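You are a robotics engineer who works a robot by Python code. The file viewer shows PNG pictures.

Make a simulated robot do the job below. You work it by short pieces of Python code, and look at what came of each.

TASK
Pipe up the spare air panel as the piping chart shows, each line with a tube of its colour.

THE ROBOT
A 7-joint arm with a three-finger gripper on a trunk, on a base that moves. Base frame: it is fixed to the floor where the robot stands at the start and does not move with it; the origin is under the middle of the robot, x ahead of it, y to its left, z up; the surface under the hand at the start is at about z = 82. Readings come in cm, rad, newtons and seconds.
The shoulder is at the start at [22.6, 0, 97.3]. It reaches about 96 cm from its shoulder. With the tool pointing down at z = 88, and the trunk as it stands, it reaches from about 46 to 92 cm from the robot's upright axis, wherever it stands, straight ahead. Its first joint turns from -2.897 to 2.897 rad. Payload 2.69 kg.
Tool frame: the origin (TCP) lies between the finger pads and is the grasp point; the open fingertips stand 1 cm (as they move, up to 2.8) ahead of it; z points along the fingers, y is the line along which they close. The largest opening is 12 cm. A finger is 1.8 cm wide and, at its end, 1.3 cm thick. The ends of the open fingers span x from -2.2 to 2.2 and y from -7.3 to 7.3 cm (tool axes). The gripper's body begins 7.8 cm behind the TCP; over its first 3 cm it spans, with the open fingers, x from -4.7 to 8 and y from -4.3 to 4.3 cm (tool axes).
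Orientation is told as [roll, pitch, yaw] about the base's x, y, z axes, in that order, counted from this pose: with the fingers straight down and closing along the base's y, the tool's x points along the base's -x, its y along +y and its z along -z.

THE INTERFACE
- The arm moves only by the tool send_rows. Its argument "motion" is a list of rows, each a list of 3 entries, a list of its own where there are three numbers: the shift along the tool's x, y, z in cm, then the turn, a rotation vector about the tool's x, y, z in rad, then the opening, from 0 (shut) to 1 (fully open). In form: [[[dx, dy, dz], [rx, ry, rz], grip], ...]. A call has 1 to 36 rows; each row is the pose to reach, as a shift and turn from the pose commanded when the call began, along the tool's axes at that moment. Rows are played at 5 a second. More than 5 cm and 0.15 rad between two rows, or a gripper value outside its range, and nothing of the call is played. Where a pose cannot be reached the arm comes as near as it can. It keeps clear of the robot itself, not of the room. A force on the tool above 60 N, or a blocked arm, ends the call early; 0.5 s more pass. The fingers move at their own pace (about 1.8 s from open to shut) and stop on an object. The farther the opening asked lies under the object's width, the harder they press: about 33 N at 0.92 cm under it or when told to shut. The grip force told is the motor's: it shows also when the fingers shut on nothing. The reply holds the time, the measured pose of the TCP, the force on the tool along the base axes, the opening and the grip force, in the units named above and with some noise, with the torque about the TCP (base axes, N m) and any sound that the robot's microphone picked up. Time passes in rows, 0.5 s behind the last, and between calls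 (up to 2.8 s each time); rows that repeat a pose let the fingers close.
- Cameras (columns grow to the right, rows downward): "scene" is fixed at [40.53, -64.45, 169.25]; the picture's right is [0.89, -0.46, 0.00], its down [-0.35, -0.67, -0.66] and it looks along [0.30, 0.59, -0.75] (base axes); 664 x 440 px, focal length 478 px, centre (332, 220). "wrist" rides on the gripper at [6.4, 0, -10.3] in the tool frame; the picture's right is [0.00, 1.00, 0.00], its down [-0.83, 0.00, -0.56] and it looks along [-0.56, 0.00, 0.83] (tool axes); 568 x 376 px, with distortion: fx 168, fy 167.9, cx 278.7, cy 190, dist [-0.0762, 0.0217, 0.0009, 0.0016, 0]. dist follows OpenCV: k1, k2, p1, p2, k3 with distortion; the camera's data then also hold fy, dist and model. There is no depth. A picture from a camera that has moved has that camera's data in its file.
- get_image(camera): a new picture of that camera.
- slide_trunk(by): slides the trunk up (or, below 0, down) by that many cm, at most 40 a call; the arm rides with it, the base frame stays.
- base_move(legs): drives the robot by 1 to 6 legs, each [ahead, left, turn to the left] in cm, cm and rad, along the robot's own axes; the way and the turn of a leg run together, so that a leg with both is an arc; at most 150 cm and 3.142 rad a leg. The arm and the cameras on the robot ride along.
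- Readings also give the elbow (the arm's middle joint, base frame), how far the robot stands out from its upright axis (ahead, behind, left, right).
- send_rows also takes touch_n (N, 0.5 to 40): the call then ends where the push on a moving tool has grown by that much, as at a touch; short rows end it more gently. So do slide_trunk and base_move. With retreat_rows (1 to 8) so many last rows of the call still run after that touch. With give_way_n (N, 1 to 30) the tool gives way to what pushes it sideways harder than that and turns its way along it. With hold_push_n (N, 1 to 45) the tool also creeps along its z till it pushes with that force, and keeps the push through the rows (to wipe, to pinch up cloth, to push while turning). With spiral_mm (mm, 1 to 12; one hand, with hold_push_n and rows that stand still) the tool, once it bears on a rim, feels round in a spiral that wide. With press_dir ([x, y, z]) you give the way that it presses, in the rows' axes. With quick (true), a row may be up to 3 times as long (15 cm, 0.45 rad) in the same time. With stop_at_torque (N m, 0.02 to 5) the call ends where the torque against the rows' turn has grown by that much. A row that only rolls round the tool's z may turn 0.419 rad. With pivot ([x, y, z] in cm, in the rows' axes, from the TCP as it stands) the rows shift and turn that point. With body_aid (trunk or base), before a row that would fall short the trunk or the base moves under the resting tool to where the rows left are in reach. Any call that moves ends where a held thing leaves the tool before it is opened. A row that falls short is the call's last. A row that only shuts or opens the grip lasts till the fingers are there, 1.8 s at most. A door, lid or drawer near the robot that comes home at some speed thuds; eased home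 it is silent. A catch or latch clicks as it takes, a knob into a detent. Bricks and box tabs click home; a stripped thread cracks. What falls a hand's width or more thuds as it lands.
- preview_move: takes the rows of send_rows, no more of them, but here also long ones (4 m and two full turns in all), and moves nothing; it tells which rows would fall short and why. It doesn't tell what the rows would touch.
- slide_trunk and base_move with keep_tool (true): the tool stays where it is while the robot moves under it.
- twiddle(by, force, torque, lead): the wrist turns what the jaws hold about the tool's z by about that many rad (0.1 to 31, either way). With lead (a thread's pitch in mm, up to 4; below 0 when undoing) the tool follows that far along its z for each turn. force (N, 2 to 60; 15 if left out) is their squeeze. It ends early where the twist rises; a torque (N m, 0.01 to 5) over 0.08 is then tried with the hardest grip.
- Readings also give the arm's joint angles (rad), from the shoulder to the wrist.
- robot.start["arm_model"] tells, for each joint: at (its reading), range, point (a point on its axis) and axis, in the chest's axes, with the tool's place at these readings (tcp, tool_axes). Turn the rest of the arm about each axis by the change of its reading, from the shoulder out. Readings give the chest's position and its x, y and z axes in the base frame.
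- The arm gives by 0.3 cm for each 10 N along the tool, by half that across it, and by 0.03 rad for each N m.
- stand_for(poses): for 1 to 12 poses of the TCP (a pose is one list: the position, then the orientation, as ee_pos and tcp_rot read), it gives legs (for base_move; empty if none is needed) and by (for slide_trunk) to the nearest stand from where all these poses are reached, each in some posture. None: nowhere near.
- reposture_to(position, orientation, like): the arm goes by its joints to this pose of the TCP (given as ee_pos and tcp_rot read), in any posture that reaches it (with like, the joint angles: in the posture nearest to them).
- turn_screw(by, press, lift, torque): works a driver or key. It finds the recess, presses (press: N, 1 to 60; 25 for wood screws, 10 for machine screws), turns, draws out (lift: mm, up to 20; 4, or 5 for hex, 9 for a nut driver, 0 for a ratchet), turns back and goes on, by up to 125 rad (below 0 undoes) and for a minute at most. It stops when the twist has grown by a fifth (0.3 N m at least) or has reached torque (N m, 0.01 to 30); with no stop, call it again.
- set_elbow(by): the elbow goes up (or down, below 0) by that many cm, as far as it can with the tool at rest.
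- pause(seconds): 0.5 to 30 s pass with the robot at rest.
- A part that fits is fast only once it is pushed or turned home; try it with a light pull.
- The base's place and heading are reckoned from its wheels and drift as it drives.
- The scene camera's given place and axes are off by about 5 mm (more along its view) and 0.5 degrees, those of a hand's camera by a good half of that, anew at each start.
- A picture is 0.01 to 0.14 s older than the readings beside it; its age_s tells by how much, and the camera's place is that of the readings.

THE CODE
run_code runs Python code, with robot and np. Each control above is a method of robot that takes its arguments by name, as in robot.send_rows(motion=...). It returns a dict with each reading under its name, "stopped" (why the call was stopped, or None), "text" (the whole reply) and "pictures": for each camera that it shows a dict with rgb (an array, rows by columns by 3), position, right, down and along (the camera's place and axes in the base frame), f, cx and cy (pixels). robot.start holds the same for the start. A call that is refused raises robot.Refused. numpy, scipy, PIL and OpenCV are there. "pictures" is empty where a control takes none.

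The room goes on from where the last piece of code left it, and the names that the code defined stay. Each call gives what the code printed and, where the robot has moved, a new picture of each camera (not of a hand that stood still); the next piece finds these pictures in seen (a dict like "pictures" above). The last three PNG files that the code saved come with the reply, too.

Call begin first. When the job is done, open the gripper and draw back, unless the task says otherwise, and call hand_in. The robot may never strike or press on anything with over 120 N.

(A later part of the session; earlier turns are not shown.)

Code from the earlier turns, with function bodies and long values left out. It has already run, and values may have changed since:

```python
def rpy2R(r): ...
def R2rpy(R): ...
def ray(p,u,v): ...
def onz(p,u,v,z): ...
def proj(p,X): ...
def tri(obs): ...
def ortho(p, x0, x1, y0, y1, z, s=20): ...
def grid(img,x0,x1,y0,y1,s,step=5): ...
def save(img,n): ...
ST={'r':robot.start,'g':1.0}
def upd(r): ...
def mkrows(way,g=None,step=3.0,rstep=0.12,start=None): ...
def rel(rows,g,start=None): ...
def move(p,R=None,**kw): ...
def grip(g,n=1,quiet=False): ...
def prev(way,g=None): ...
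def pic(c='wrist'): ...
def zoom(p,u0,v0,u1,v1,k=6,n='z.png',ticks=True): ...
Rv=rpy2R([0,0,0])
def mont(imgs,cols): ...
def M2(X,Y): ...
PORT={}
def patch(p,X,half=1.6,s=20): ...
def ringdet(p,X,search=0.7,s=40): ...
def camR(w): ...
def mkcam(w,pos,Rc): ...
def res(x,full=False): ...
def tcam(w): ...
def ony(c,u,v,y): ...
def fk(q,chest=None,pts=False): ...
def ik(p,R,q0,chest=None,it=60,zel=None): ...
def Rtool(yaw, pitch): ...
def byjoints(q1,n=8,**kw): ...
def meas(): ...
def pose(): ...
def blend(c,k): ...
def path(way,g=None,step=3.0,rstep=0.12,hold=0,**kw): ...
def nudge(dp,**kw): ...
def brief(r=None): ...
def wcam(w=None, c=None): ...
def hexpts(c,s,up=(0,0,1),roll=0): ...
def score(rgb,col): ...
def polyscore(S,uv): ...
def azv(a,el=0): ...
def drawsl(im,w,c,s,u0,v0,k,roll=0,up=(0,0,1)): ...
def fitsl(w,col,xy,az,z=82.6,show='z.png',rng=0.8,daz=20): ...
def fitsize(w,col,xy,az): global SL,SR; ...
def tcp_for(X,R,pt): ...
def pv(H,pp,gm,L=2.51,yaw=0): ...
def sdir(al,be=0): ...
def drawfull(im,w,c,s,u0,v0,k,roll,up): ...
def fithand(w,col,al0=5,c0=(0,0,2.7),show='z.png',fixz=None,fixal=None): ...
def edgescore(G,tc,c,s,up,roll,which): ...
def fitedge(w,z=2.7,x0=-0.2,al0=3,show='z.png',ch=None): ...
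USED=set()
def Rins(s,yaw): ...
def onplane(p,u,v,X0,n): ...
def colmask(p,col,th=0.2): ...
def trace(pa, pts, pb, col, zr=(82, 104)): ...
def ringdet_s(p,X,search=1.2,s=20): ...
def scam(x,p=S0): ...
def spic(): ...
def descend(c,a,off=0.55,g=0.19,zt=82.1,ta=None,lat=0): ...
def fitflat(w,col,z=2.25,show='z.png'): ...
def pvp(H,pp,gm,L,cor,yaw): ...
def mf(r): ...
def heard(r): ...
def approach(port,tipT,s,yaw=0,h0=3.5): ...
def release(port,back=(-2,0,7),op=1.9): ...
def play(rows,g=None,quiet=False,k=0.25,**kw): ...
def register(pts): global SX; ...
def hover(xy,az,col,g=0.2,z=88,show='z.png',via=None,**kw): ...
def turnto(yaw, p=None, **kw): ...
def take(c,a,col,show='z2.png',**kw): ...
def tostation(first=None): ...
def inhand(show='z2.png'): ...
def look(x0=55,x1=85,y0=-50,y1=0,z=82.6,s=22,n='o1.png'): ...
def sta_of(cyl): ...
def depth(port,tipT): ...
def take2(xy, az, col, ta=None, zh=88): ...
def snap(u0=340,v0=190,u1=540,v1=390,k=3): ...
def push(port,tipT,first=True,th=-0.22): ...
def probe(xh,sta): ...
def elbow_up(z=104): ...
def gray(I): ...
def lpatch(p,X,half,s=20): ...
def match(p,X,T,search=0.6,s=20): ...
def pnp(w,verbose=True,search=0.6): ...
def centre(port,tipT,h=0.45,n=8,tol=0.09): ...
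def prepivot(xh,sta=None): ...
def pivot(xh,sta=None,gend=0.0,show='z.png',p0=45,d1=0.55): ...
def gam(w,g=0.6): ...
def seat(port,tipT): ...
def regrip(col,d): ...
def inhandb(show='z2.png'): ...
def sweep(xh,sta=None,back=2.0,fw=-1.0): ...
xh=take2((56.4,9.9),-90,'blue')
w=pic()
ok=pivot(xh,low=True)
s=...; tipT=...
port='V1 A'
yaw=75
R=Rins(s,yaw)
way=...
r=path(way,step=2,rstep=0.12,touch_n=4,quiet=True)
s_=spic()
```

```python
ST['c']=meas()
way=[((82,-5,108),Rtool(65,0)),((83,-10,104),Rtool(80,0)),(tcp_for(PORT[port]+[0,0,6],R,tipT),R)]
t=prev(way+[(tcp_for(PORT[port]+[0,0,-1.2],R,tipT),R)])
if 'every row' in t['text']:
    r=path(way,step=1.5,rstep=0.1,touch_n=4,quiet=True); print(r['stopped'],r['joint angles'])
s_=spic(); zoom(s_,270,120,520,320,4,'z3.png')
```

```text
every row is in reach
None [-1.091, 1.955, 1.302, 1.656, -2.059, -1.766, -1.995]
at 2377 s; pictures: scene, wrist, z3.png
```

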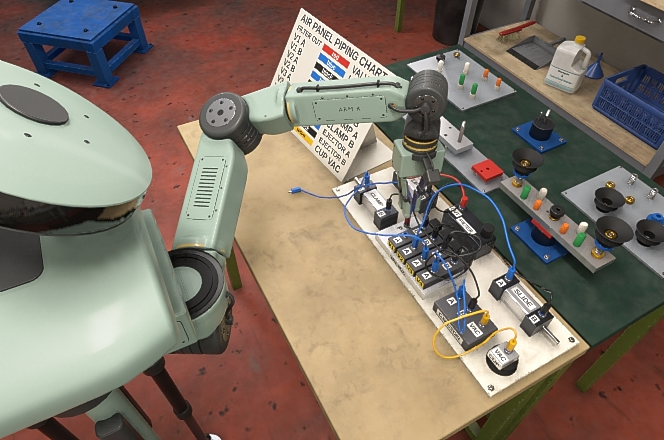

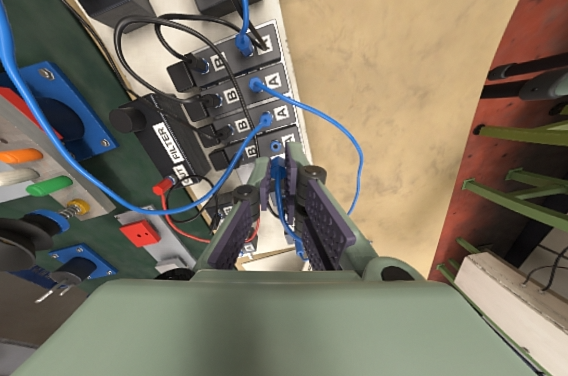

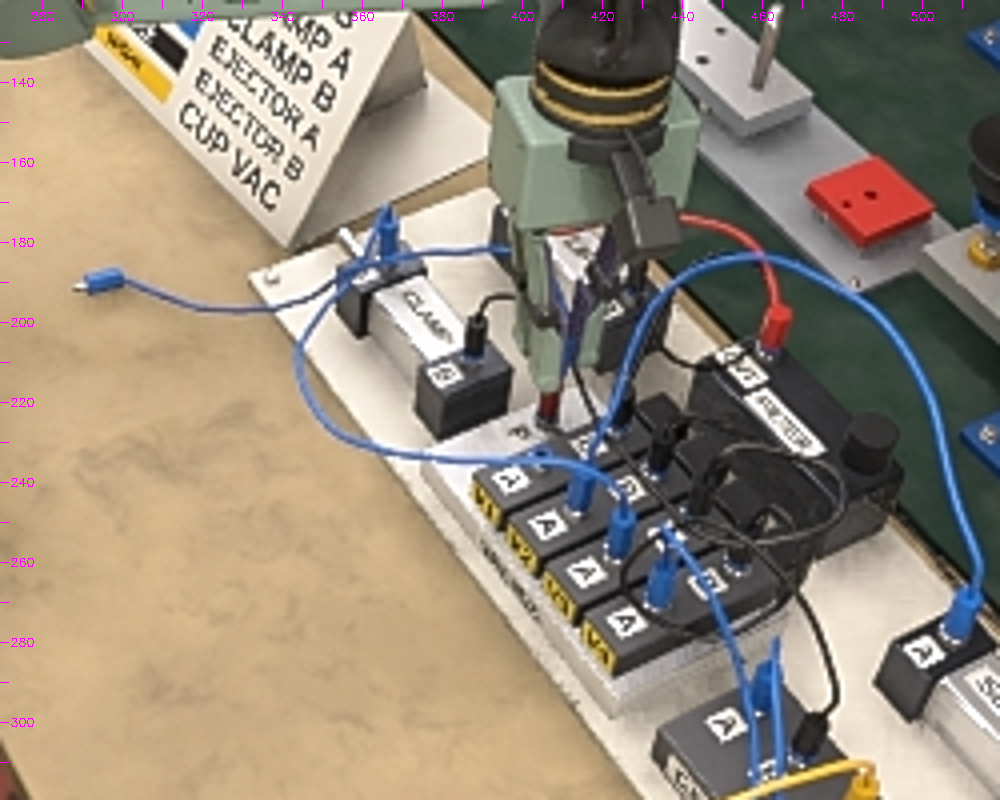

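```python
print(approach(port,tipT,s,yaw))
okc=centre(port,tipT); print(okc,ST['r']['ft_force'])
w=pic(); zoom(gam(w,0.8),210,80,350,220,6,'z.png')
s_=spic(); zoom(s_,270,120,520,320,4,'z3.png')
```

```text
True
pnp rings 0 labels 2 dp [-0.11 -0.09  0.02] dr [-0.0004  0.0004  0.0004] res 0.03
  tip-port [-0.22 -0.16  0.93]
  tip-port [-0.18 -0.08  0.52]
  tip-port [-0.04 -0.02  0.45]
True [-0.5, 0.7, -0.1]
at 2381 s; pictures: scene, wrist, z.png, z3.png
```

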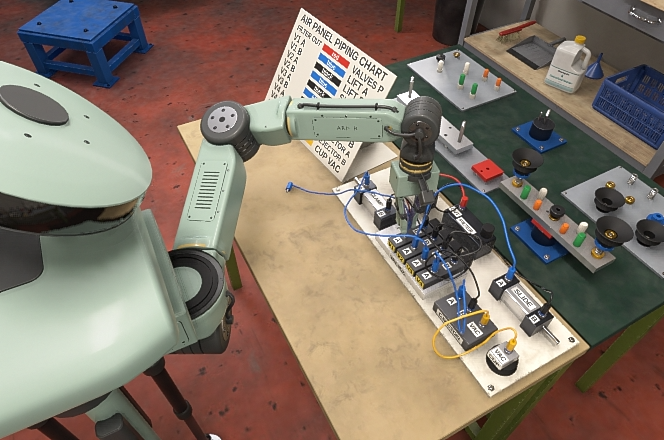

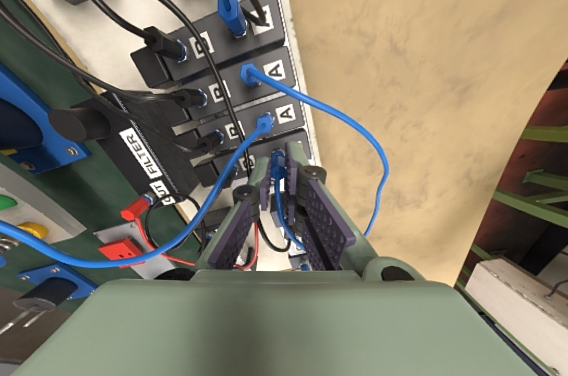

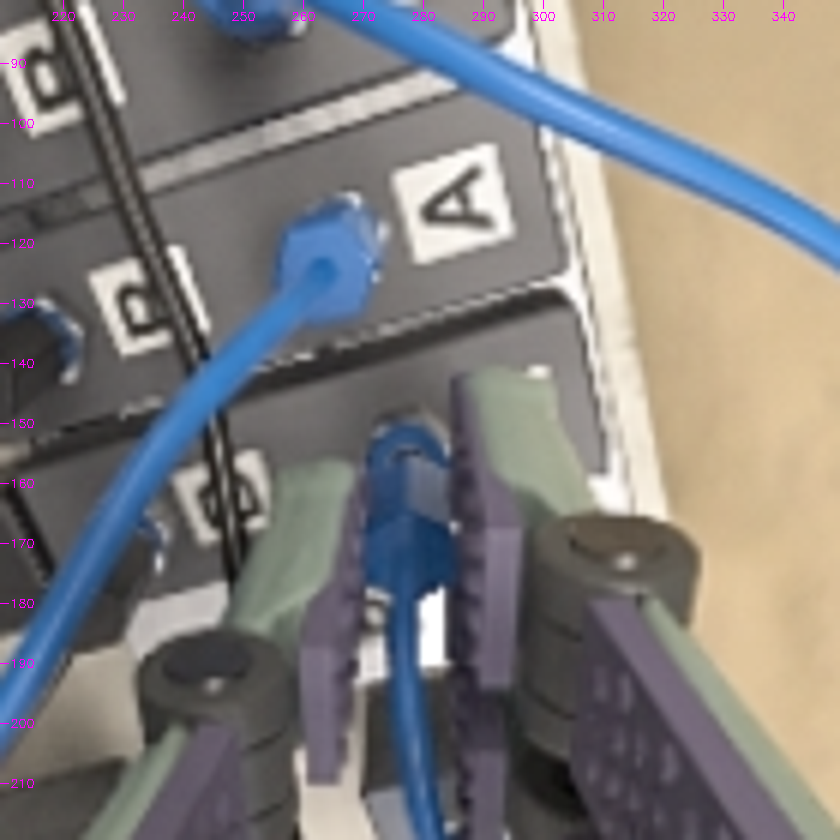

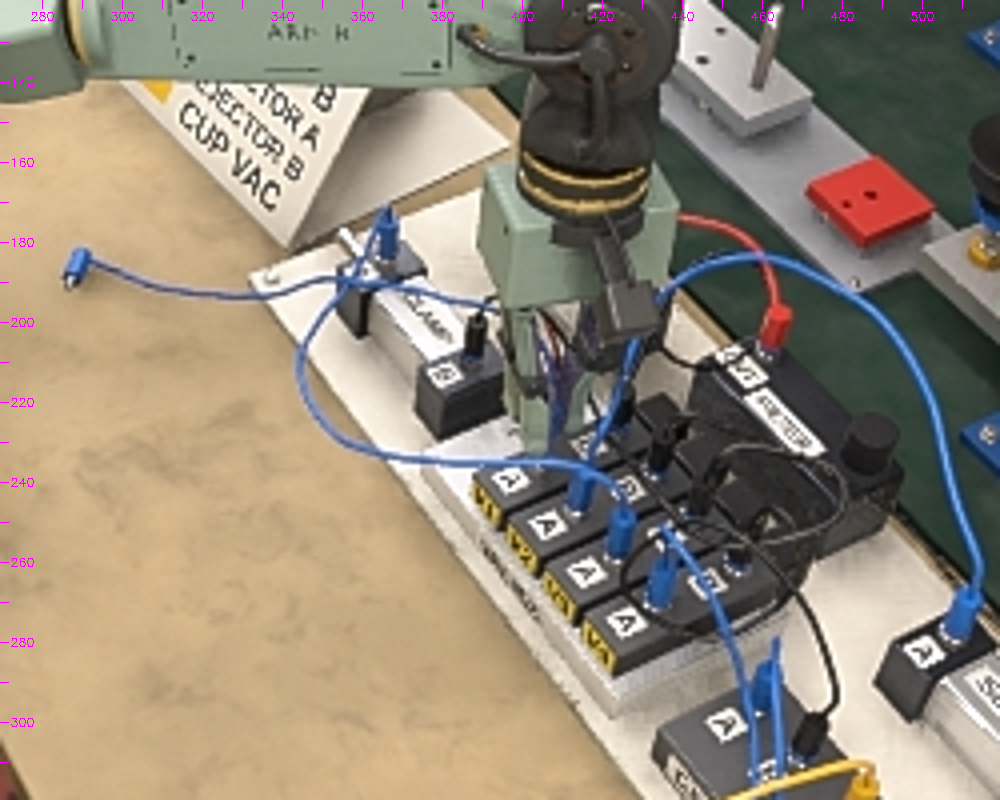

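```python
ok=push(port,tipT); print(ok)
if ok:
    USED.add(port); grip(1.8/12,2,quiet=True); p,R=pose()
    r=nudge(-3*R[:,2],step=0.7,touch_n=5,quiet=True); print(r['stopped'])
    if not r['stopped']: r=nudge((-1,0,8),step=1.5,touch_n=5,quiet=True); print(r['stopped'])
s_=spic(); zoom(s_,270,120,520,320,4,'z3.png')
```

```text
first resistance [ 0.02 -0.11 -0.41] [0.3, -0.4, -0.1] []
  push [ 1.04 -0.15  4.54] [ 0.01 -0.11 -0.41]
  push [ 0.21 -0.26  7.49] [ 0.01 -0.1  -0.56]
  push [0.73 0.28 9.66] [ 0.02 -0.11 -0.51]
  push [ 0.57  0.66 11.13] [ 0.02 -0.1  -0.71]
    ['heard: snap']
  push [0.58 0.01 8.84] [ 0.02 -0.07 -1.06]
  push [ 1.21  2.11 11.46] [ 0.02 -0.08 -1.06]
  push [ 1.72  2.72 16.23] [ 0.02 -0.08 -1.06]
  pull [ 0.24  0.65 -5.15] [ 0.01 -0.08 -1.07]
  snap ['heard: snap'] holds True
True
None
None
at 2401 s; pictures: scene, wrist, z3.png
```

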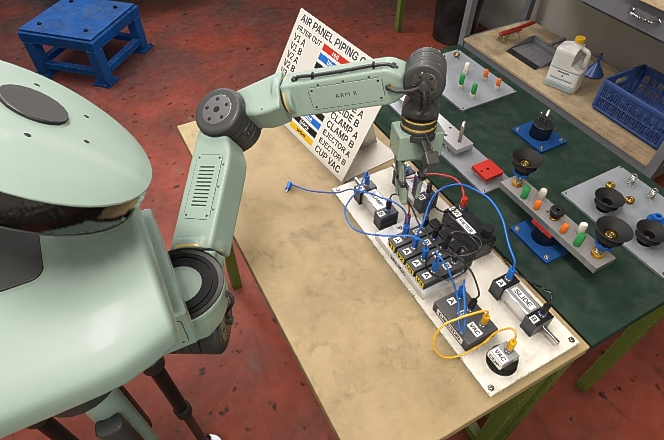

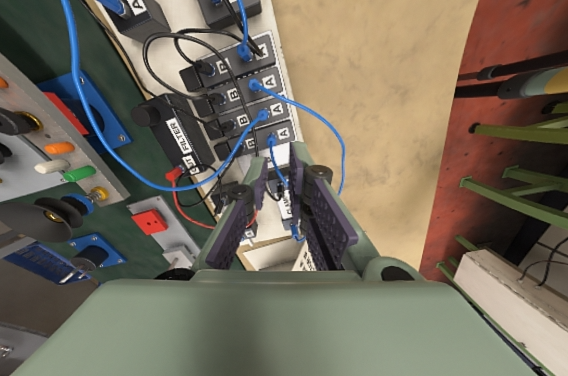

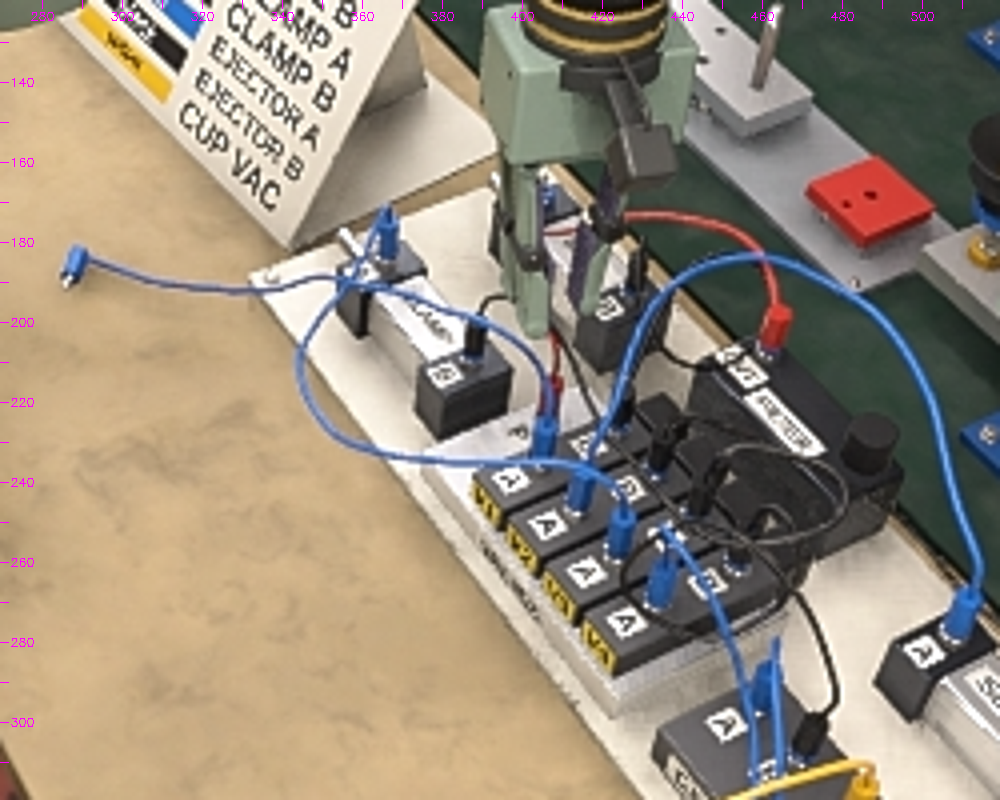

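```python
r=path([((80,-2,105),Rtool(55,0)),((74,14,101),Rtool(30,0)),((73,20,95),Rtool(25,0))],step=2.5,rstep=0.14,touch_n=5,quiet=True,g=0.25); print(r['stopped'])
look(60,82,8,30,s=32)
```

```text
None
at 2416 s; pictures: scene, wrist, o1.png
```

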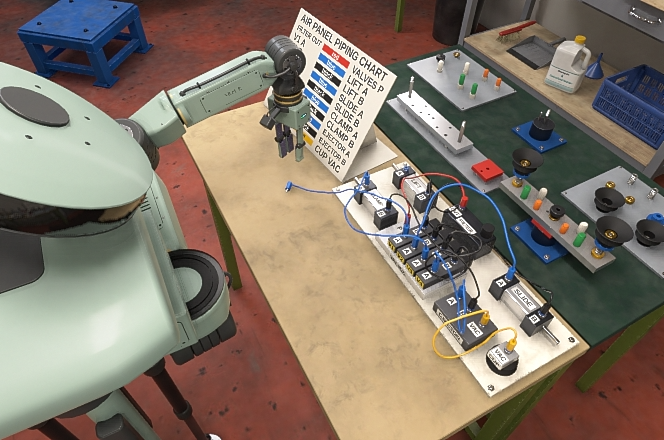

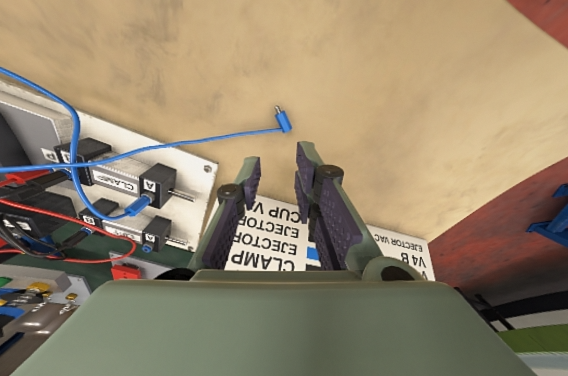

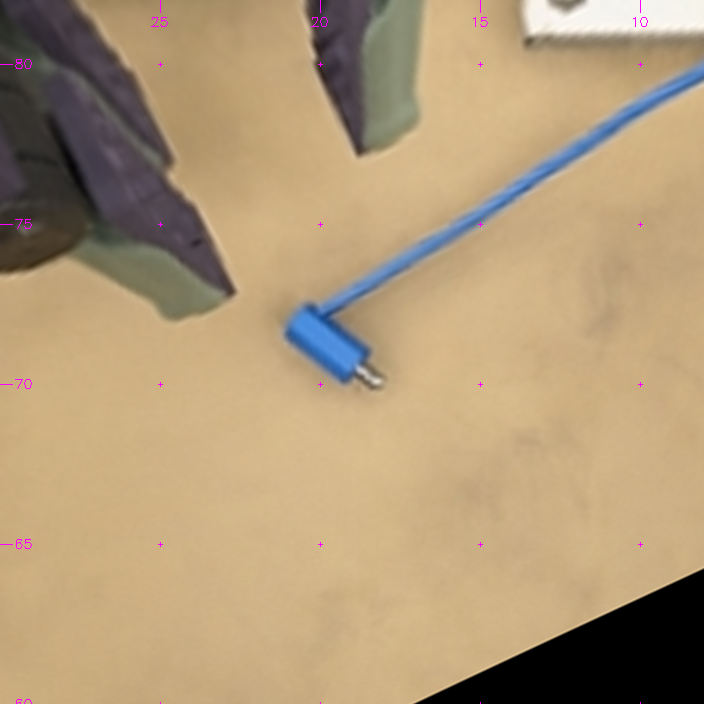

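```python
move((70.5,18.5,88.5),Rtool(53,0),g=2.05/12,quiet=True)
c,a=fitsl(wcam(),'blue',(71.3,19.8),-127,show='z.png')
P0=c-1.2*azv(a); P0[2]=85.1
def fk(az,z=85.1): 
    p=P0+2.35*azv(az); p[2]=z; return (p,Rtool(az+180,0))
r=path([fk(a,86.8)],step=1,quiet=True)
r=path([fk(a,85.08)],step=0.3,touch_n=3,quiet=True); print(r['stopped'],r['ee_pos'],r['elbow'])
w=pic(); zoom(w,220,100,340,220,5,'z2.png')
if not r['stopped']:
    r=path([fk(az) for az in np.linspace(a,-232,8)[1:]],step=0.4,rstep=0.08,touch_n=4,quiet=True); print(r['stopped'],r['ee_pos'])
    nudge((0,0,4),step=1,quiet=True)
look(60,82,8,30,s=32)
```

```text
sleeve [71.28 19.7  82.6 ] az -129.0 fill 0.82
None [70.47, 18.68, 85.01] [34.53, 16.93, 105.93]
None [70.6, 22.48, 84.94]
at 2427 s; pictures: scene, wrist, z.png, z2.png, o1.png
```

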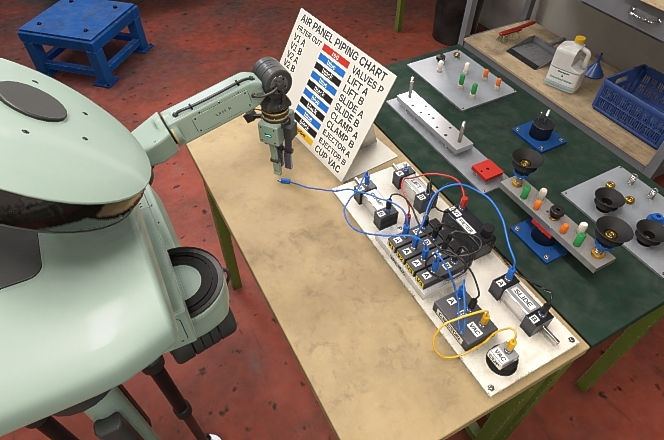

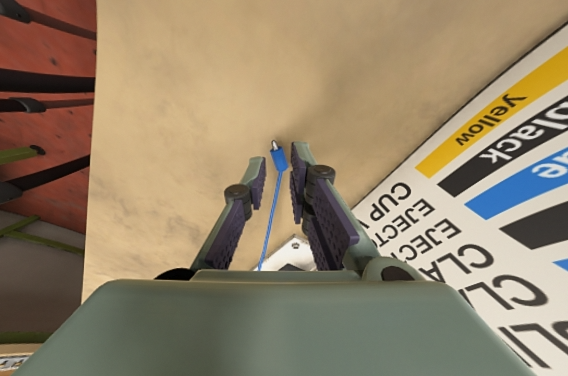

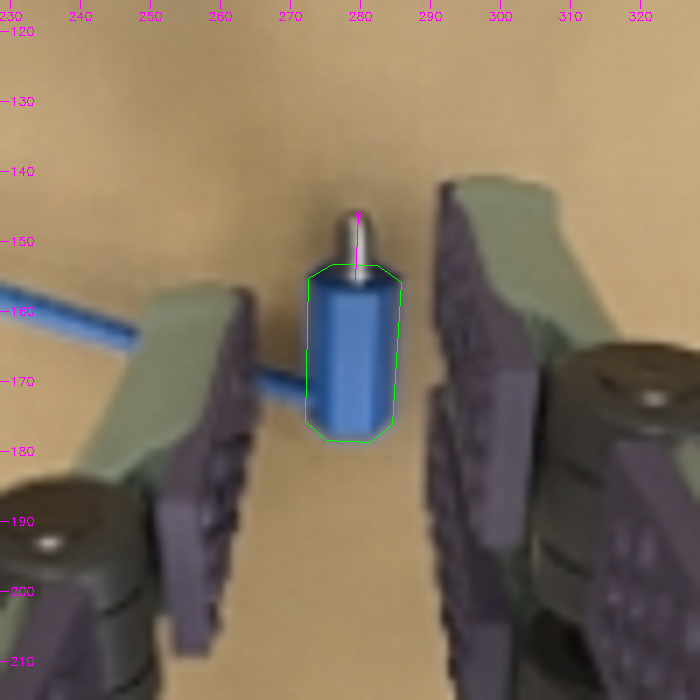

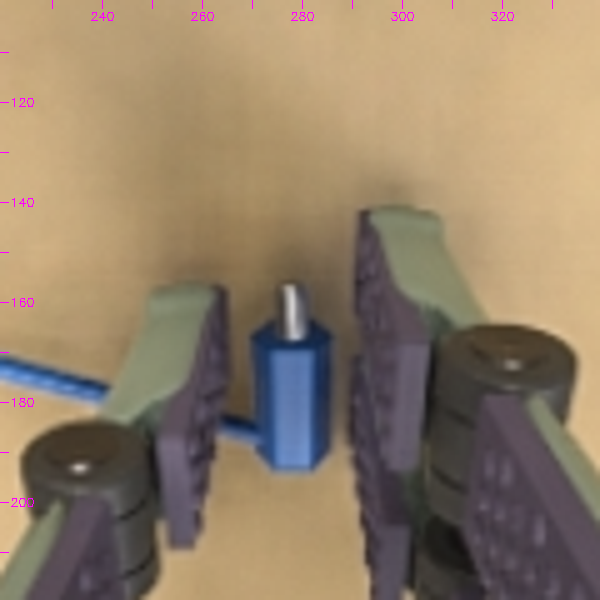

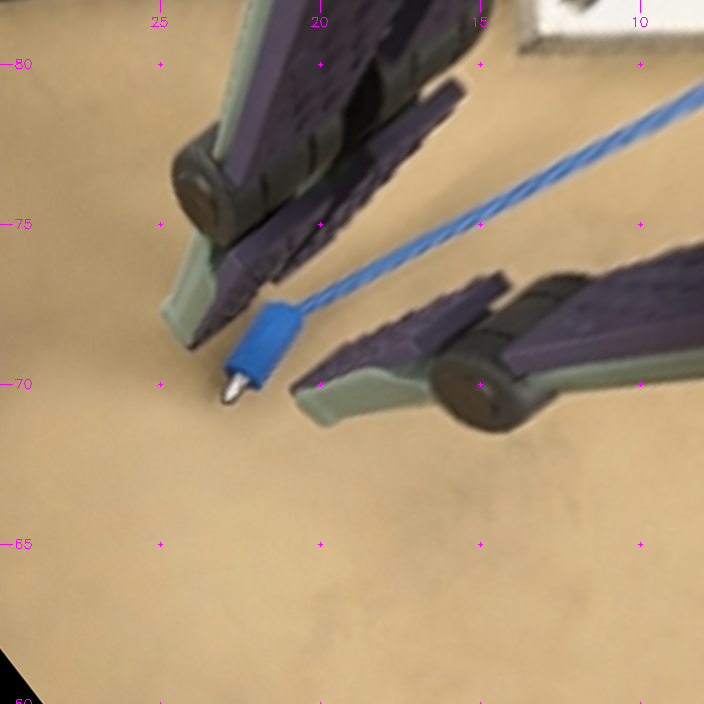

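```python
xh=take2((71.3,21.7),147,'blue'); print(xh); print(brief())
```

```text
sleeve [71.2  21.68 82.6 ] az 144.8 fill 0.82
touch z [71.47, 21.49, 84.91] True [-0.3, 0.7, -0.3]
opening 1.4 21.9
in hand x 0.49 score 334
in hand x 0.51 score 363
0.5100000000000007
t 2435.7 pos [71.61, 21.31, 87.02] rot [-0.003, 0.0, -0.616] F [0.8, -0.6, 0.0] T [-0.03, 0.01, -0.03] open 1.4 gf 21.9 q [-1.75, 1.74, 1.44, 1.7, -1.75, -1.68, 0.64]
None
at 2436 s; pictures: scene, wrist, z.png, z2.png
```

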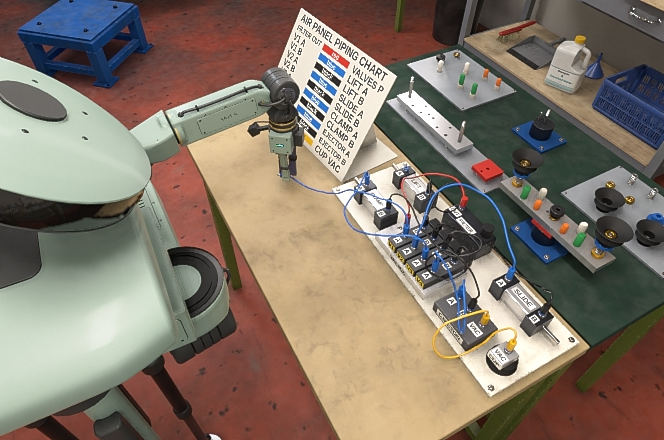

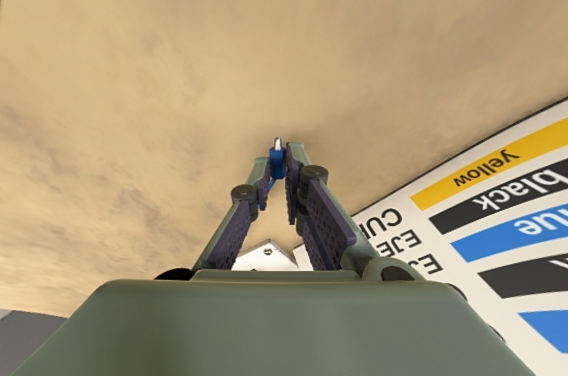

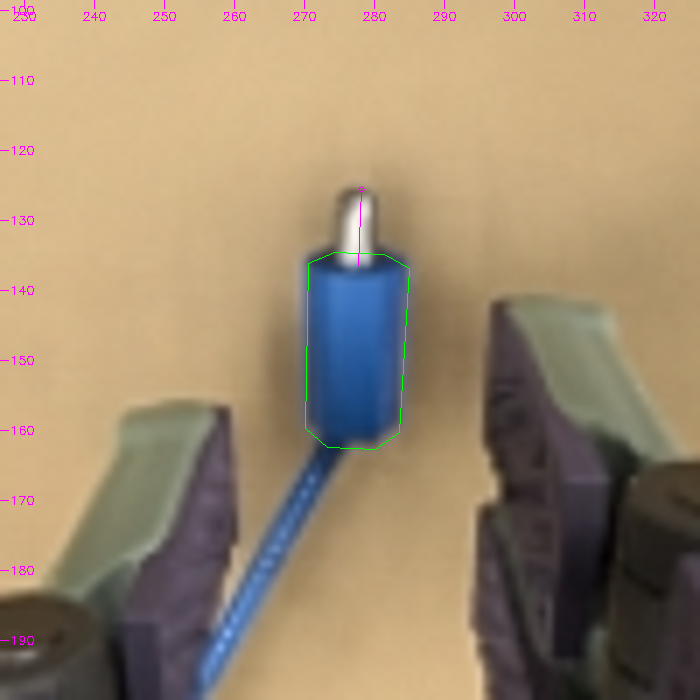

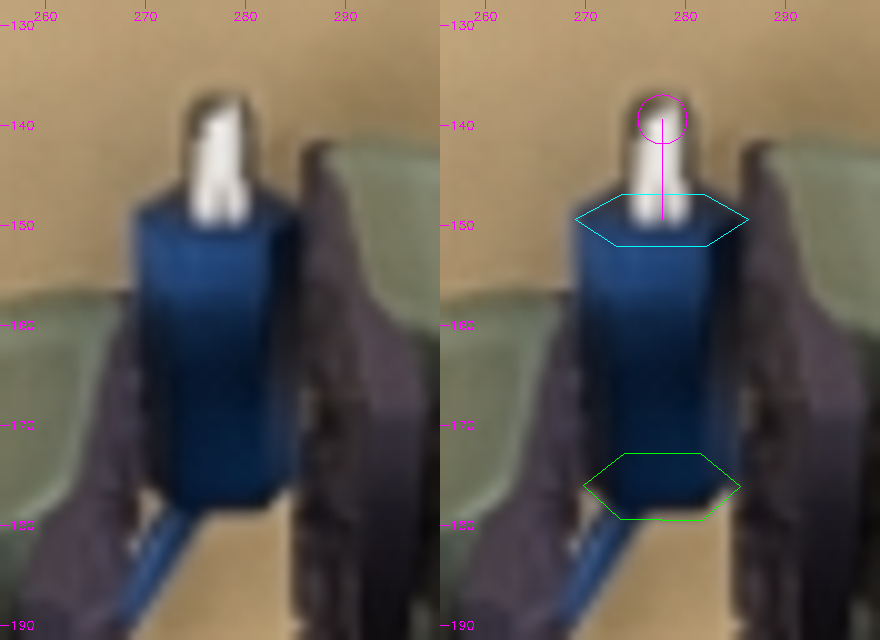

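```python
way=[((73,17,95),Rtool(-40,0)),((78,8,104),Rtool(-45,0)),((86,-2,111),Rtool(-45,0)),((96,-13,113),Rtool(-40,0)),((101,-10,110),Rtool(-40,0)),((101,-1,104),Rtool(-40,0)),((96,3,100),Rtool(-30,18)),((92,3,98),Rtool(-15,34)),((89.5,2,96.5),Rtool(0,45))]
t=prev(way)
if 'every row' in t['text']:
    r=path(way,step=1.8,rstep=0.12,touch_n=4,quiet=True); print(r['stopped'],r['elbow'],r['ft_force'])
s_=spic(); zoom(s_,320,110,540,300,5,'z3.png')
```

```text
every row is in reach
None [40.12, 16.56, 108.83] [0.3, 0.3, -0.2]
at 2471 s; pictures: scene, wrist, z3.png
```

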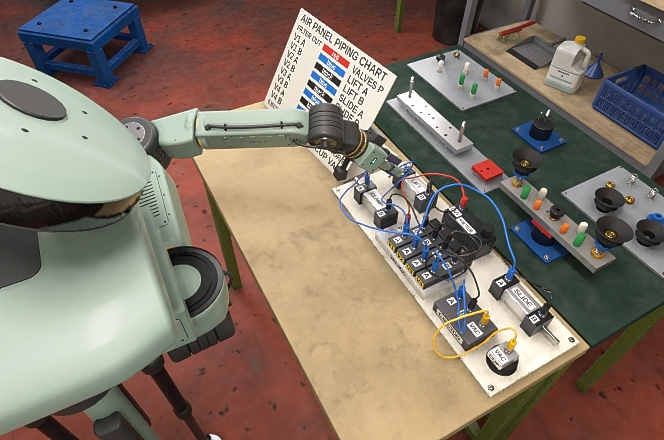

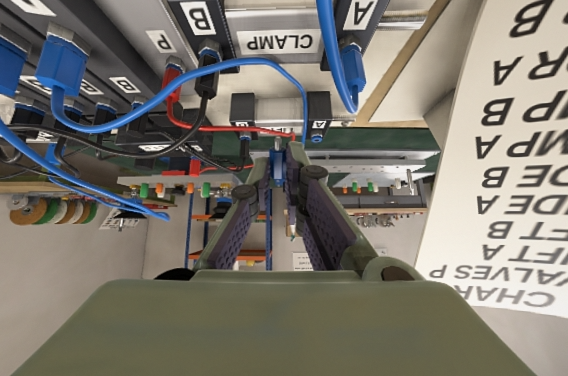

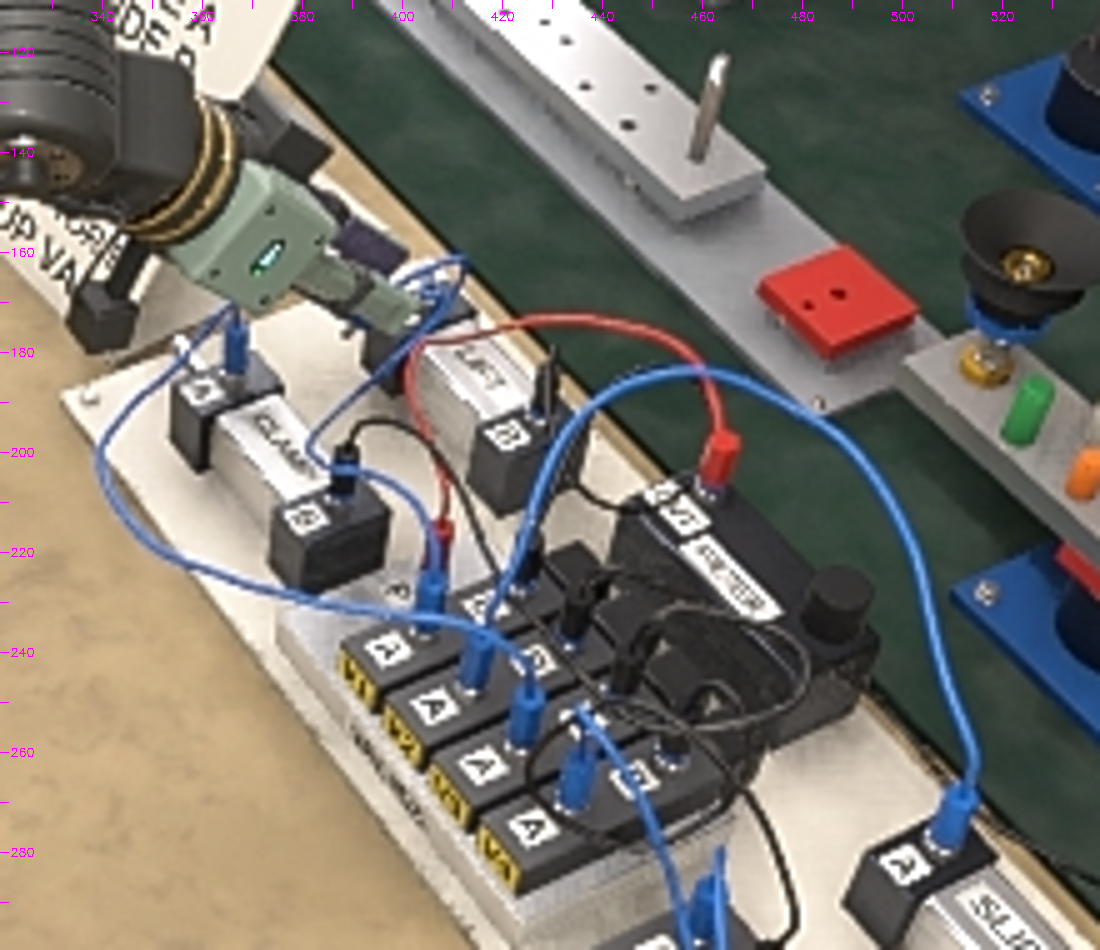

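```python
way=[((89,2,103),Rtool(0,25)),((90,-2,112),Rtool(0,0)),((94,-16,116),Rtool(30,0)),((98,-32,113),Rtool(60,0)),((99,-39,109),Rtool(70,0))]
t=prev(way)
if 'every row' in t['text']:
    r=path(way,step=1.8,rstep=0.12,touch_n=3.5,quiet=True); print(r['stopped'],r['ee_pos'],r['ft_force'])
s_=spic(); zoom(s_,360,110,640,340,4,'z3.png')
```

```text
would fall short: row 5, 6, 7 (row 5: joint 2, 6 at its end (1 is at the shoulder); short by 6.7 cm and 0.244 rad; another posture of the arm reaches the last pose; with body_aid the robot looks for a place from which the rows are in reach)
at 2471 s; pictures: scene, wrist, z3.png
```

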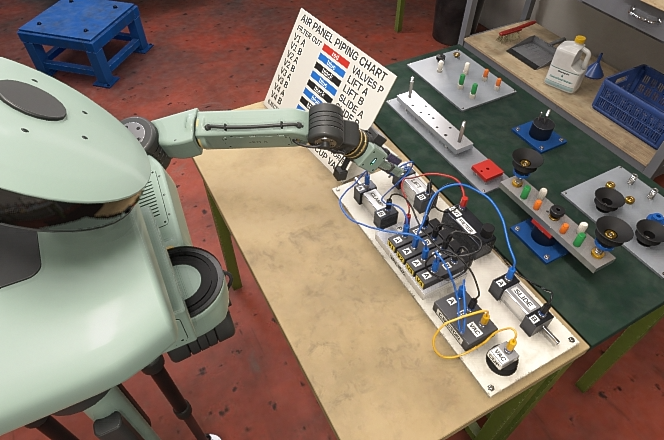

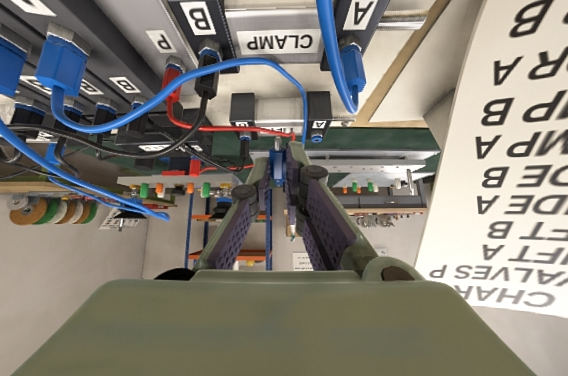

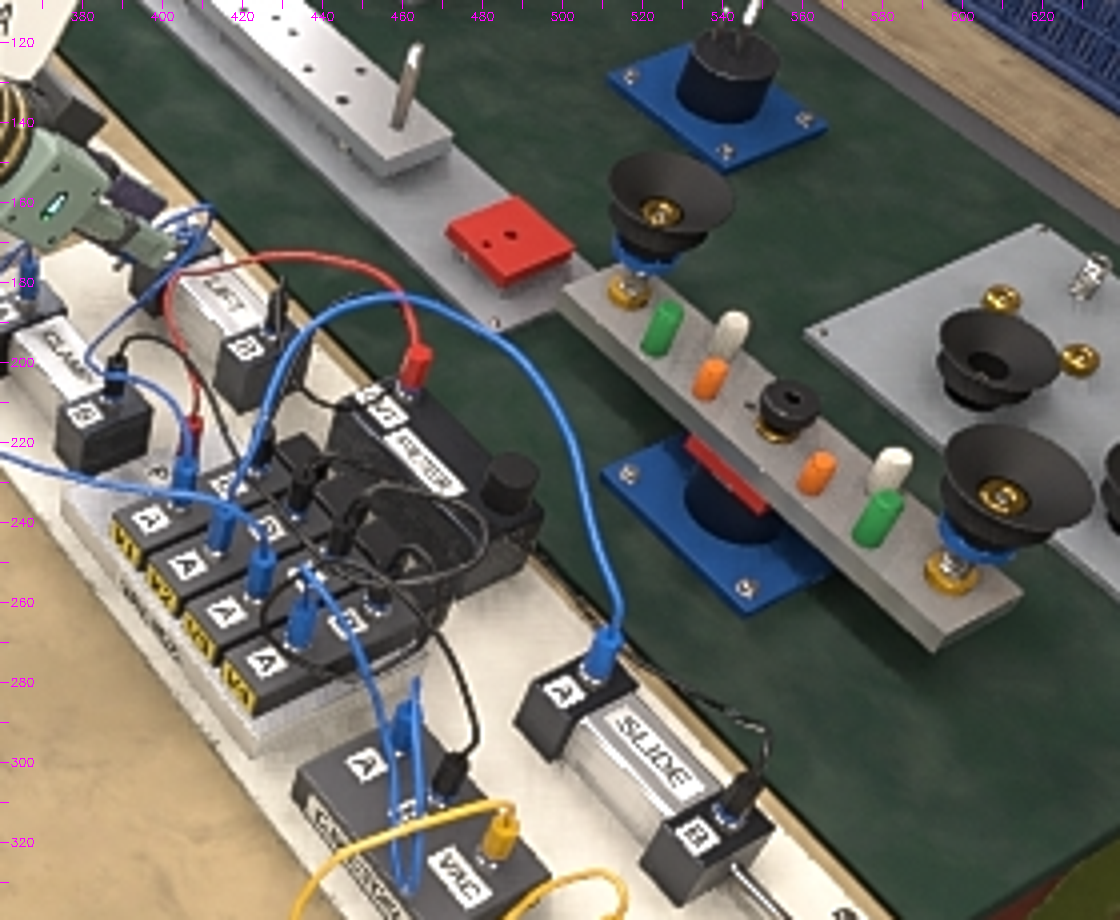

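```python
def Rlean(yaw,th): return Rv(np.array([0,-np.radians(th),0]))@Rtool(yaw,0)
print(np.allclose(Rlean(0,45),Rtool(0,45)))
way=[((89,2,104),Rlean(0,35)),((91,-2,114),Rlean(0,25)),((97,-14,117),Rlean(25,25)),((102,-28,113),Rlean(55,22)),((103,-35,109),Rlean(65,20))]
t=prev(way)
if 'every row' in t['text']:
    r=path(way,step=1.8,rstep=0.12,touch_n=3.5,quiet=True); print(r['stopped'],r['ee_pos'],r['ft_force'],r['elbow'])
s_=spic(); zoom(s_,360,110,640,340,4,'z3.png')
```

```text
Traceback (most recent call last):
  File "code198", line 3, in <module>
    print(np.allclose(Rlean(0,45),Rtool(0,45)))
                      ~~~~~^^^^^^
  File "code198", line 2, in Rlean
    def Rlean(yaw,th): return Rv(np.array([0,-np.radians(th),0]))@Rtool(yaw,0)
                              ~~^^^^^^^^^^^^^^^^^^^^^^^^^^^^^^^^^
TypeError: 'numpy.ndarray' object is not callable
at 2471 s; pictures: none, as the robot has not moved
```

```python
from scipy.spatial.transform import Rotation as SRot
def Rlean(yaw,th): return SRot.from_rotvec([0,-np.radians(th),0]).as_matrix()@Rtool(yaw,0)
assert np.allclose(Rlean(0,45),Rtool(0,45))
way=[((89,2,104),Rlean(0,35)),((91,-2,114),Rlean(0,25)),((97,-14,117),Rlean(25,25)),((102,-28,113),Rlean(55,22)),((103,-35,109),Rlean(65,20))]
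t=prev(way)
if 'every row' in t['text']:
    r=path(way,step=1.8,rstep=0.12,touch_n=3.5,quiet=True); print(r['stopped'],r['ee_pos'],r['ft_force'],r['elbow'])
s_=spic(); zoom(s_,360,110,640,340,4,'z3.png')
```

```text
every row is in reach
None [103.31, -34.98, 108.44] [0.0, 0.1, 0.1] [70.5, -13.33, 115.57]
at 2493 s; pictures: scene, wrist, z3.png
```

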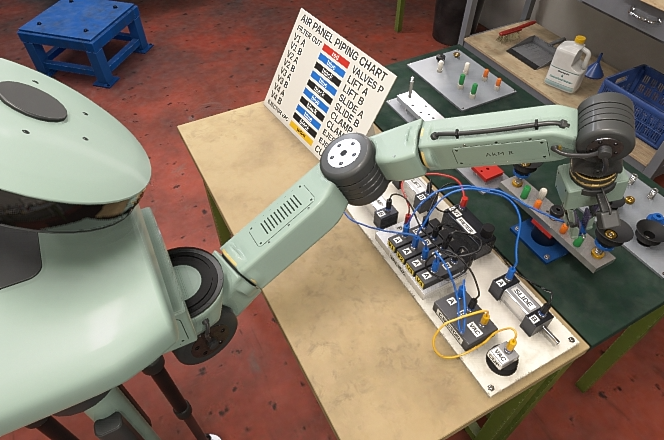

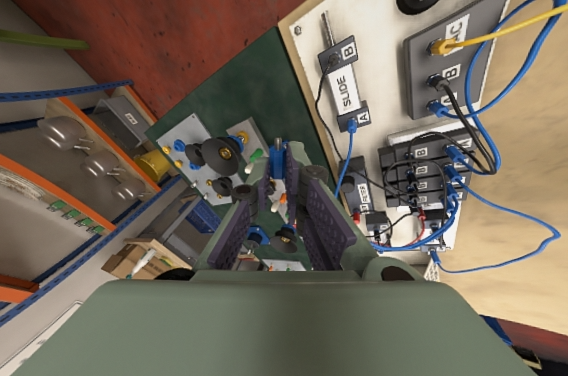

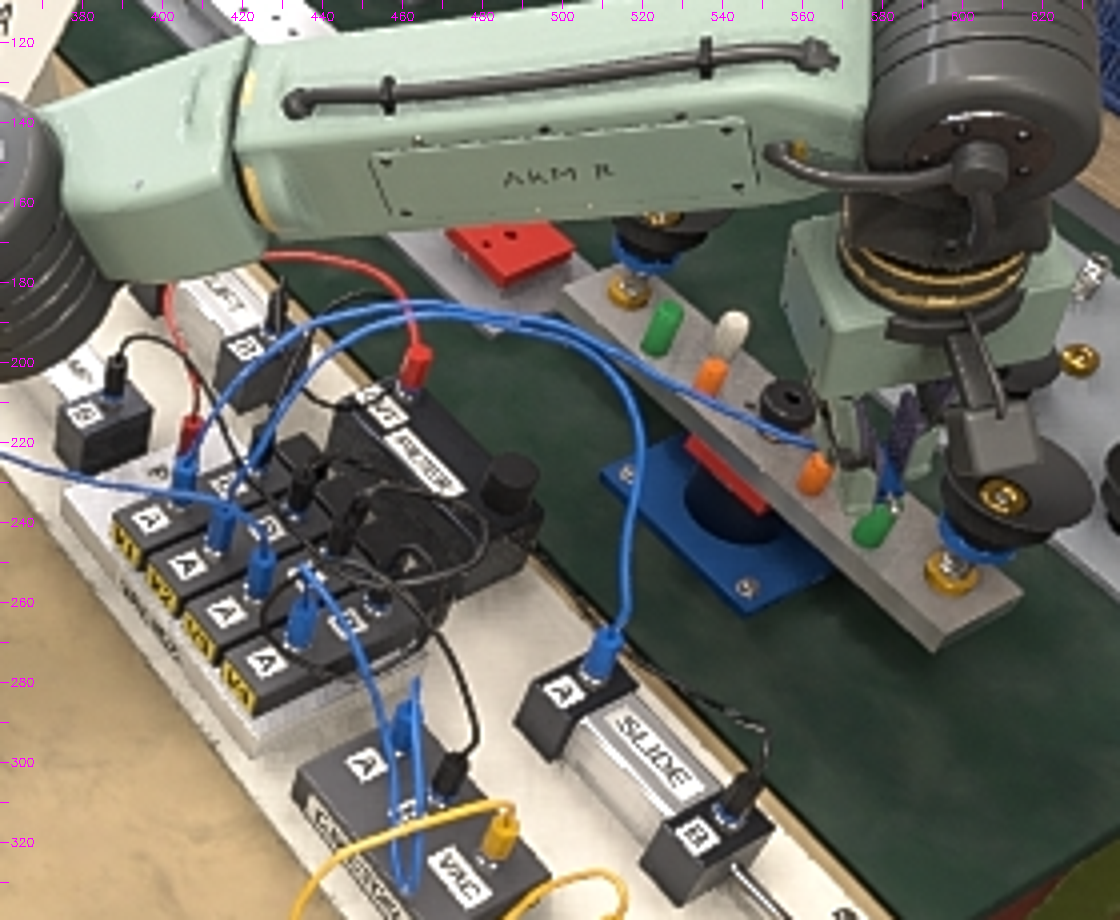

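```python
way=[((106,-25,112),Rlean(50,22)),((107,-12,113),Rlean(0,22)),((106,-1,110),Rlean(-55,20)),((101,4,103),Rlean(-60,18)),((95,4,99),Rtool(-40,22)),((91,3,97.5),Rtool(-18,36)),((89.5,2,96),Rtool(0,45))]
t=prev(way)
if 'every row' in t['text']:
    r=path(way,step=1.8,rstep=0.12,touch_n=3.5,quiet=True); print(r['stopped'],r['ee_pos'],r['ft_force'],r['elbow'])
s_=spic(); zoom(s_,320,110,540,300,5,'z3.png')
```

```text
every row is in reach
None [89.58, 2.06, 95.88] [0.4, 0.5, 0.4] [43.2, 17.49, 98.9]
at 2518 s; pictures: scene, wrist, z3.png
```

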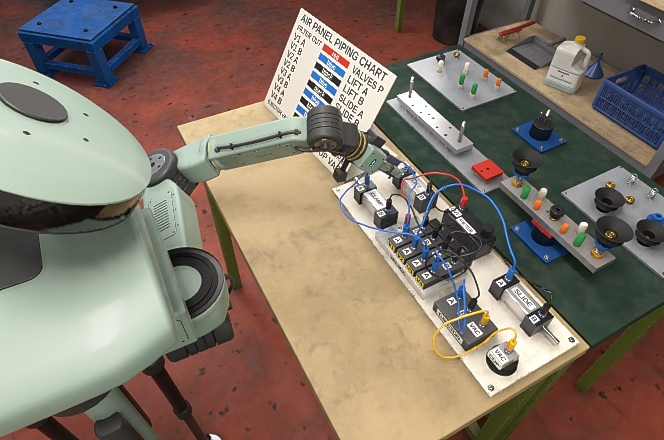

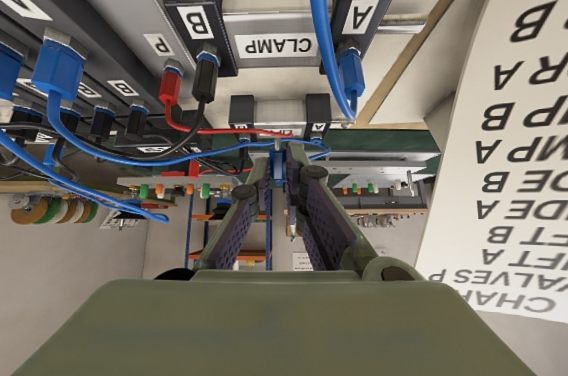

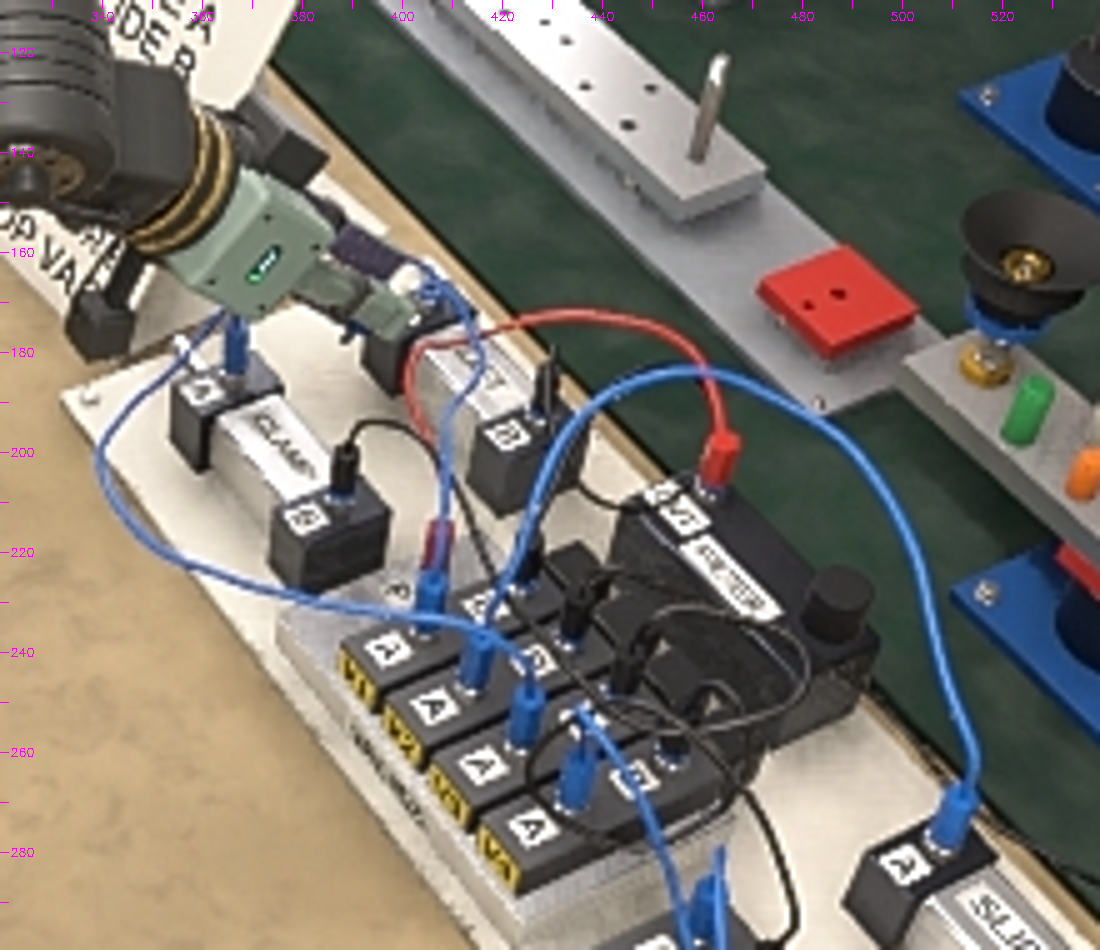

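```python
elbow_up(106)
print(sweep(xh),ST['r']['ft_force'])
s_=spic(); zoom(s_,330,130,490,270,6,'z3.png')
w=pic(); zoom(w,180,60,400,260,4,'z.png')
```

```text
elbow [40.78, 17.4, 106.08] None
True [0.0, -0.3, -0.9]
at 2525 s; pictures: scene, wrist, z3.png, z.png
```

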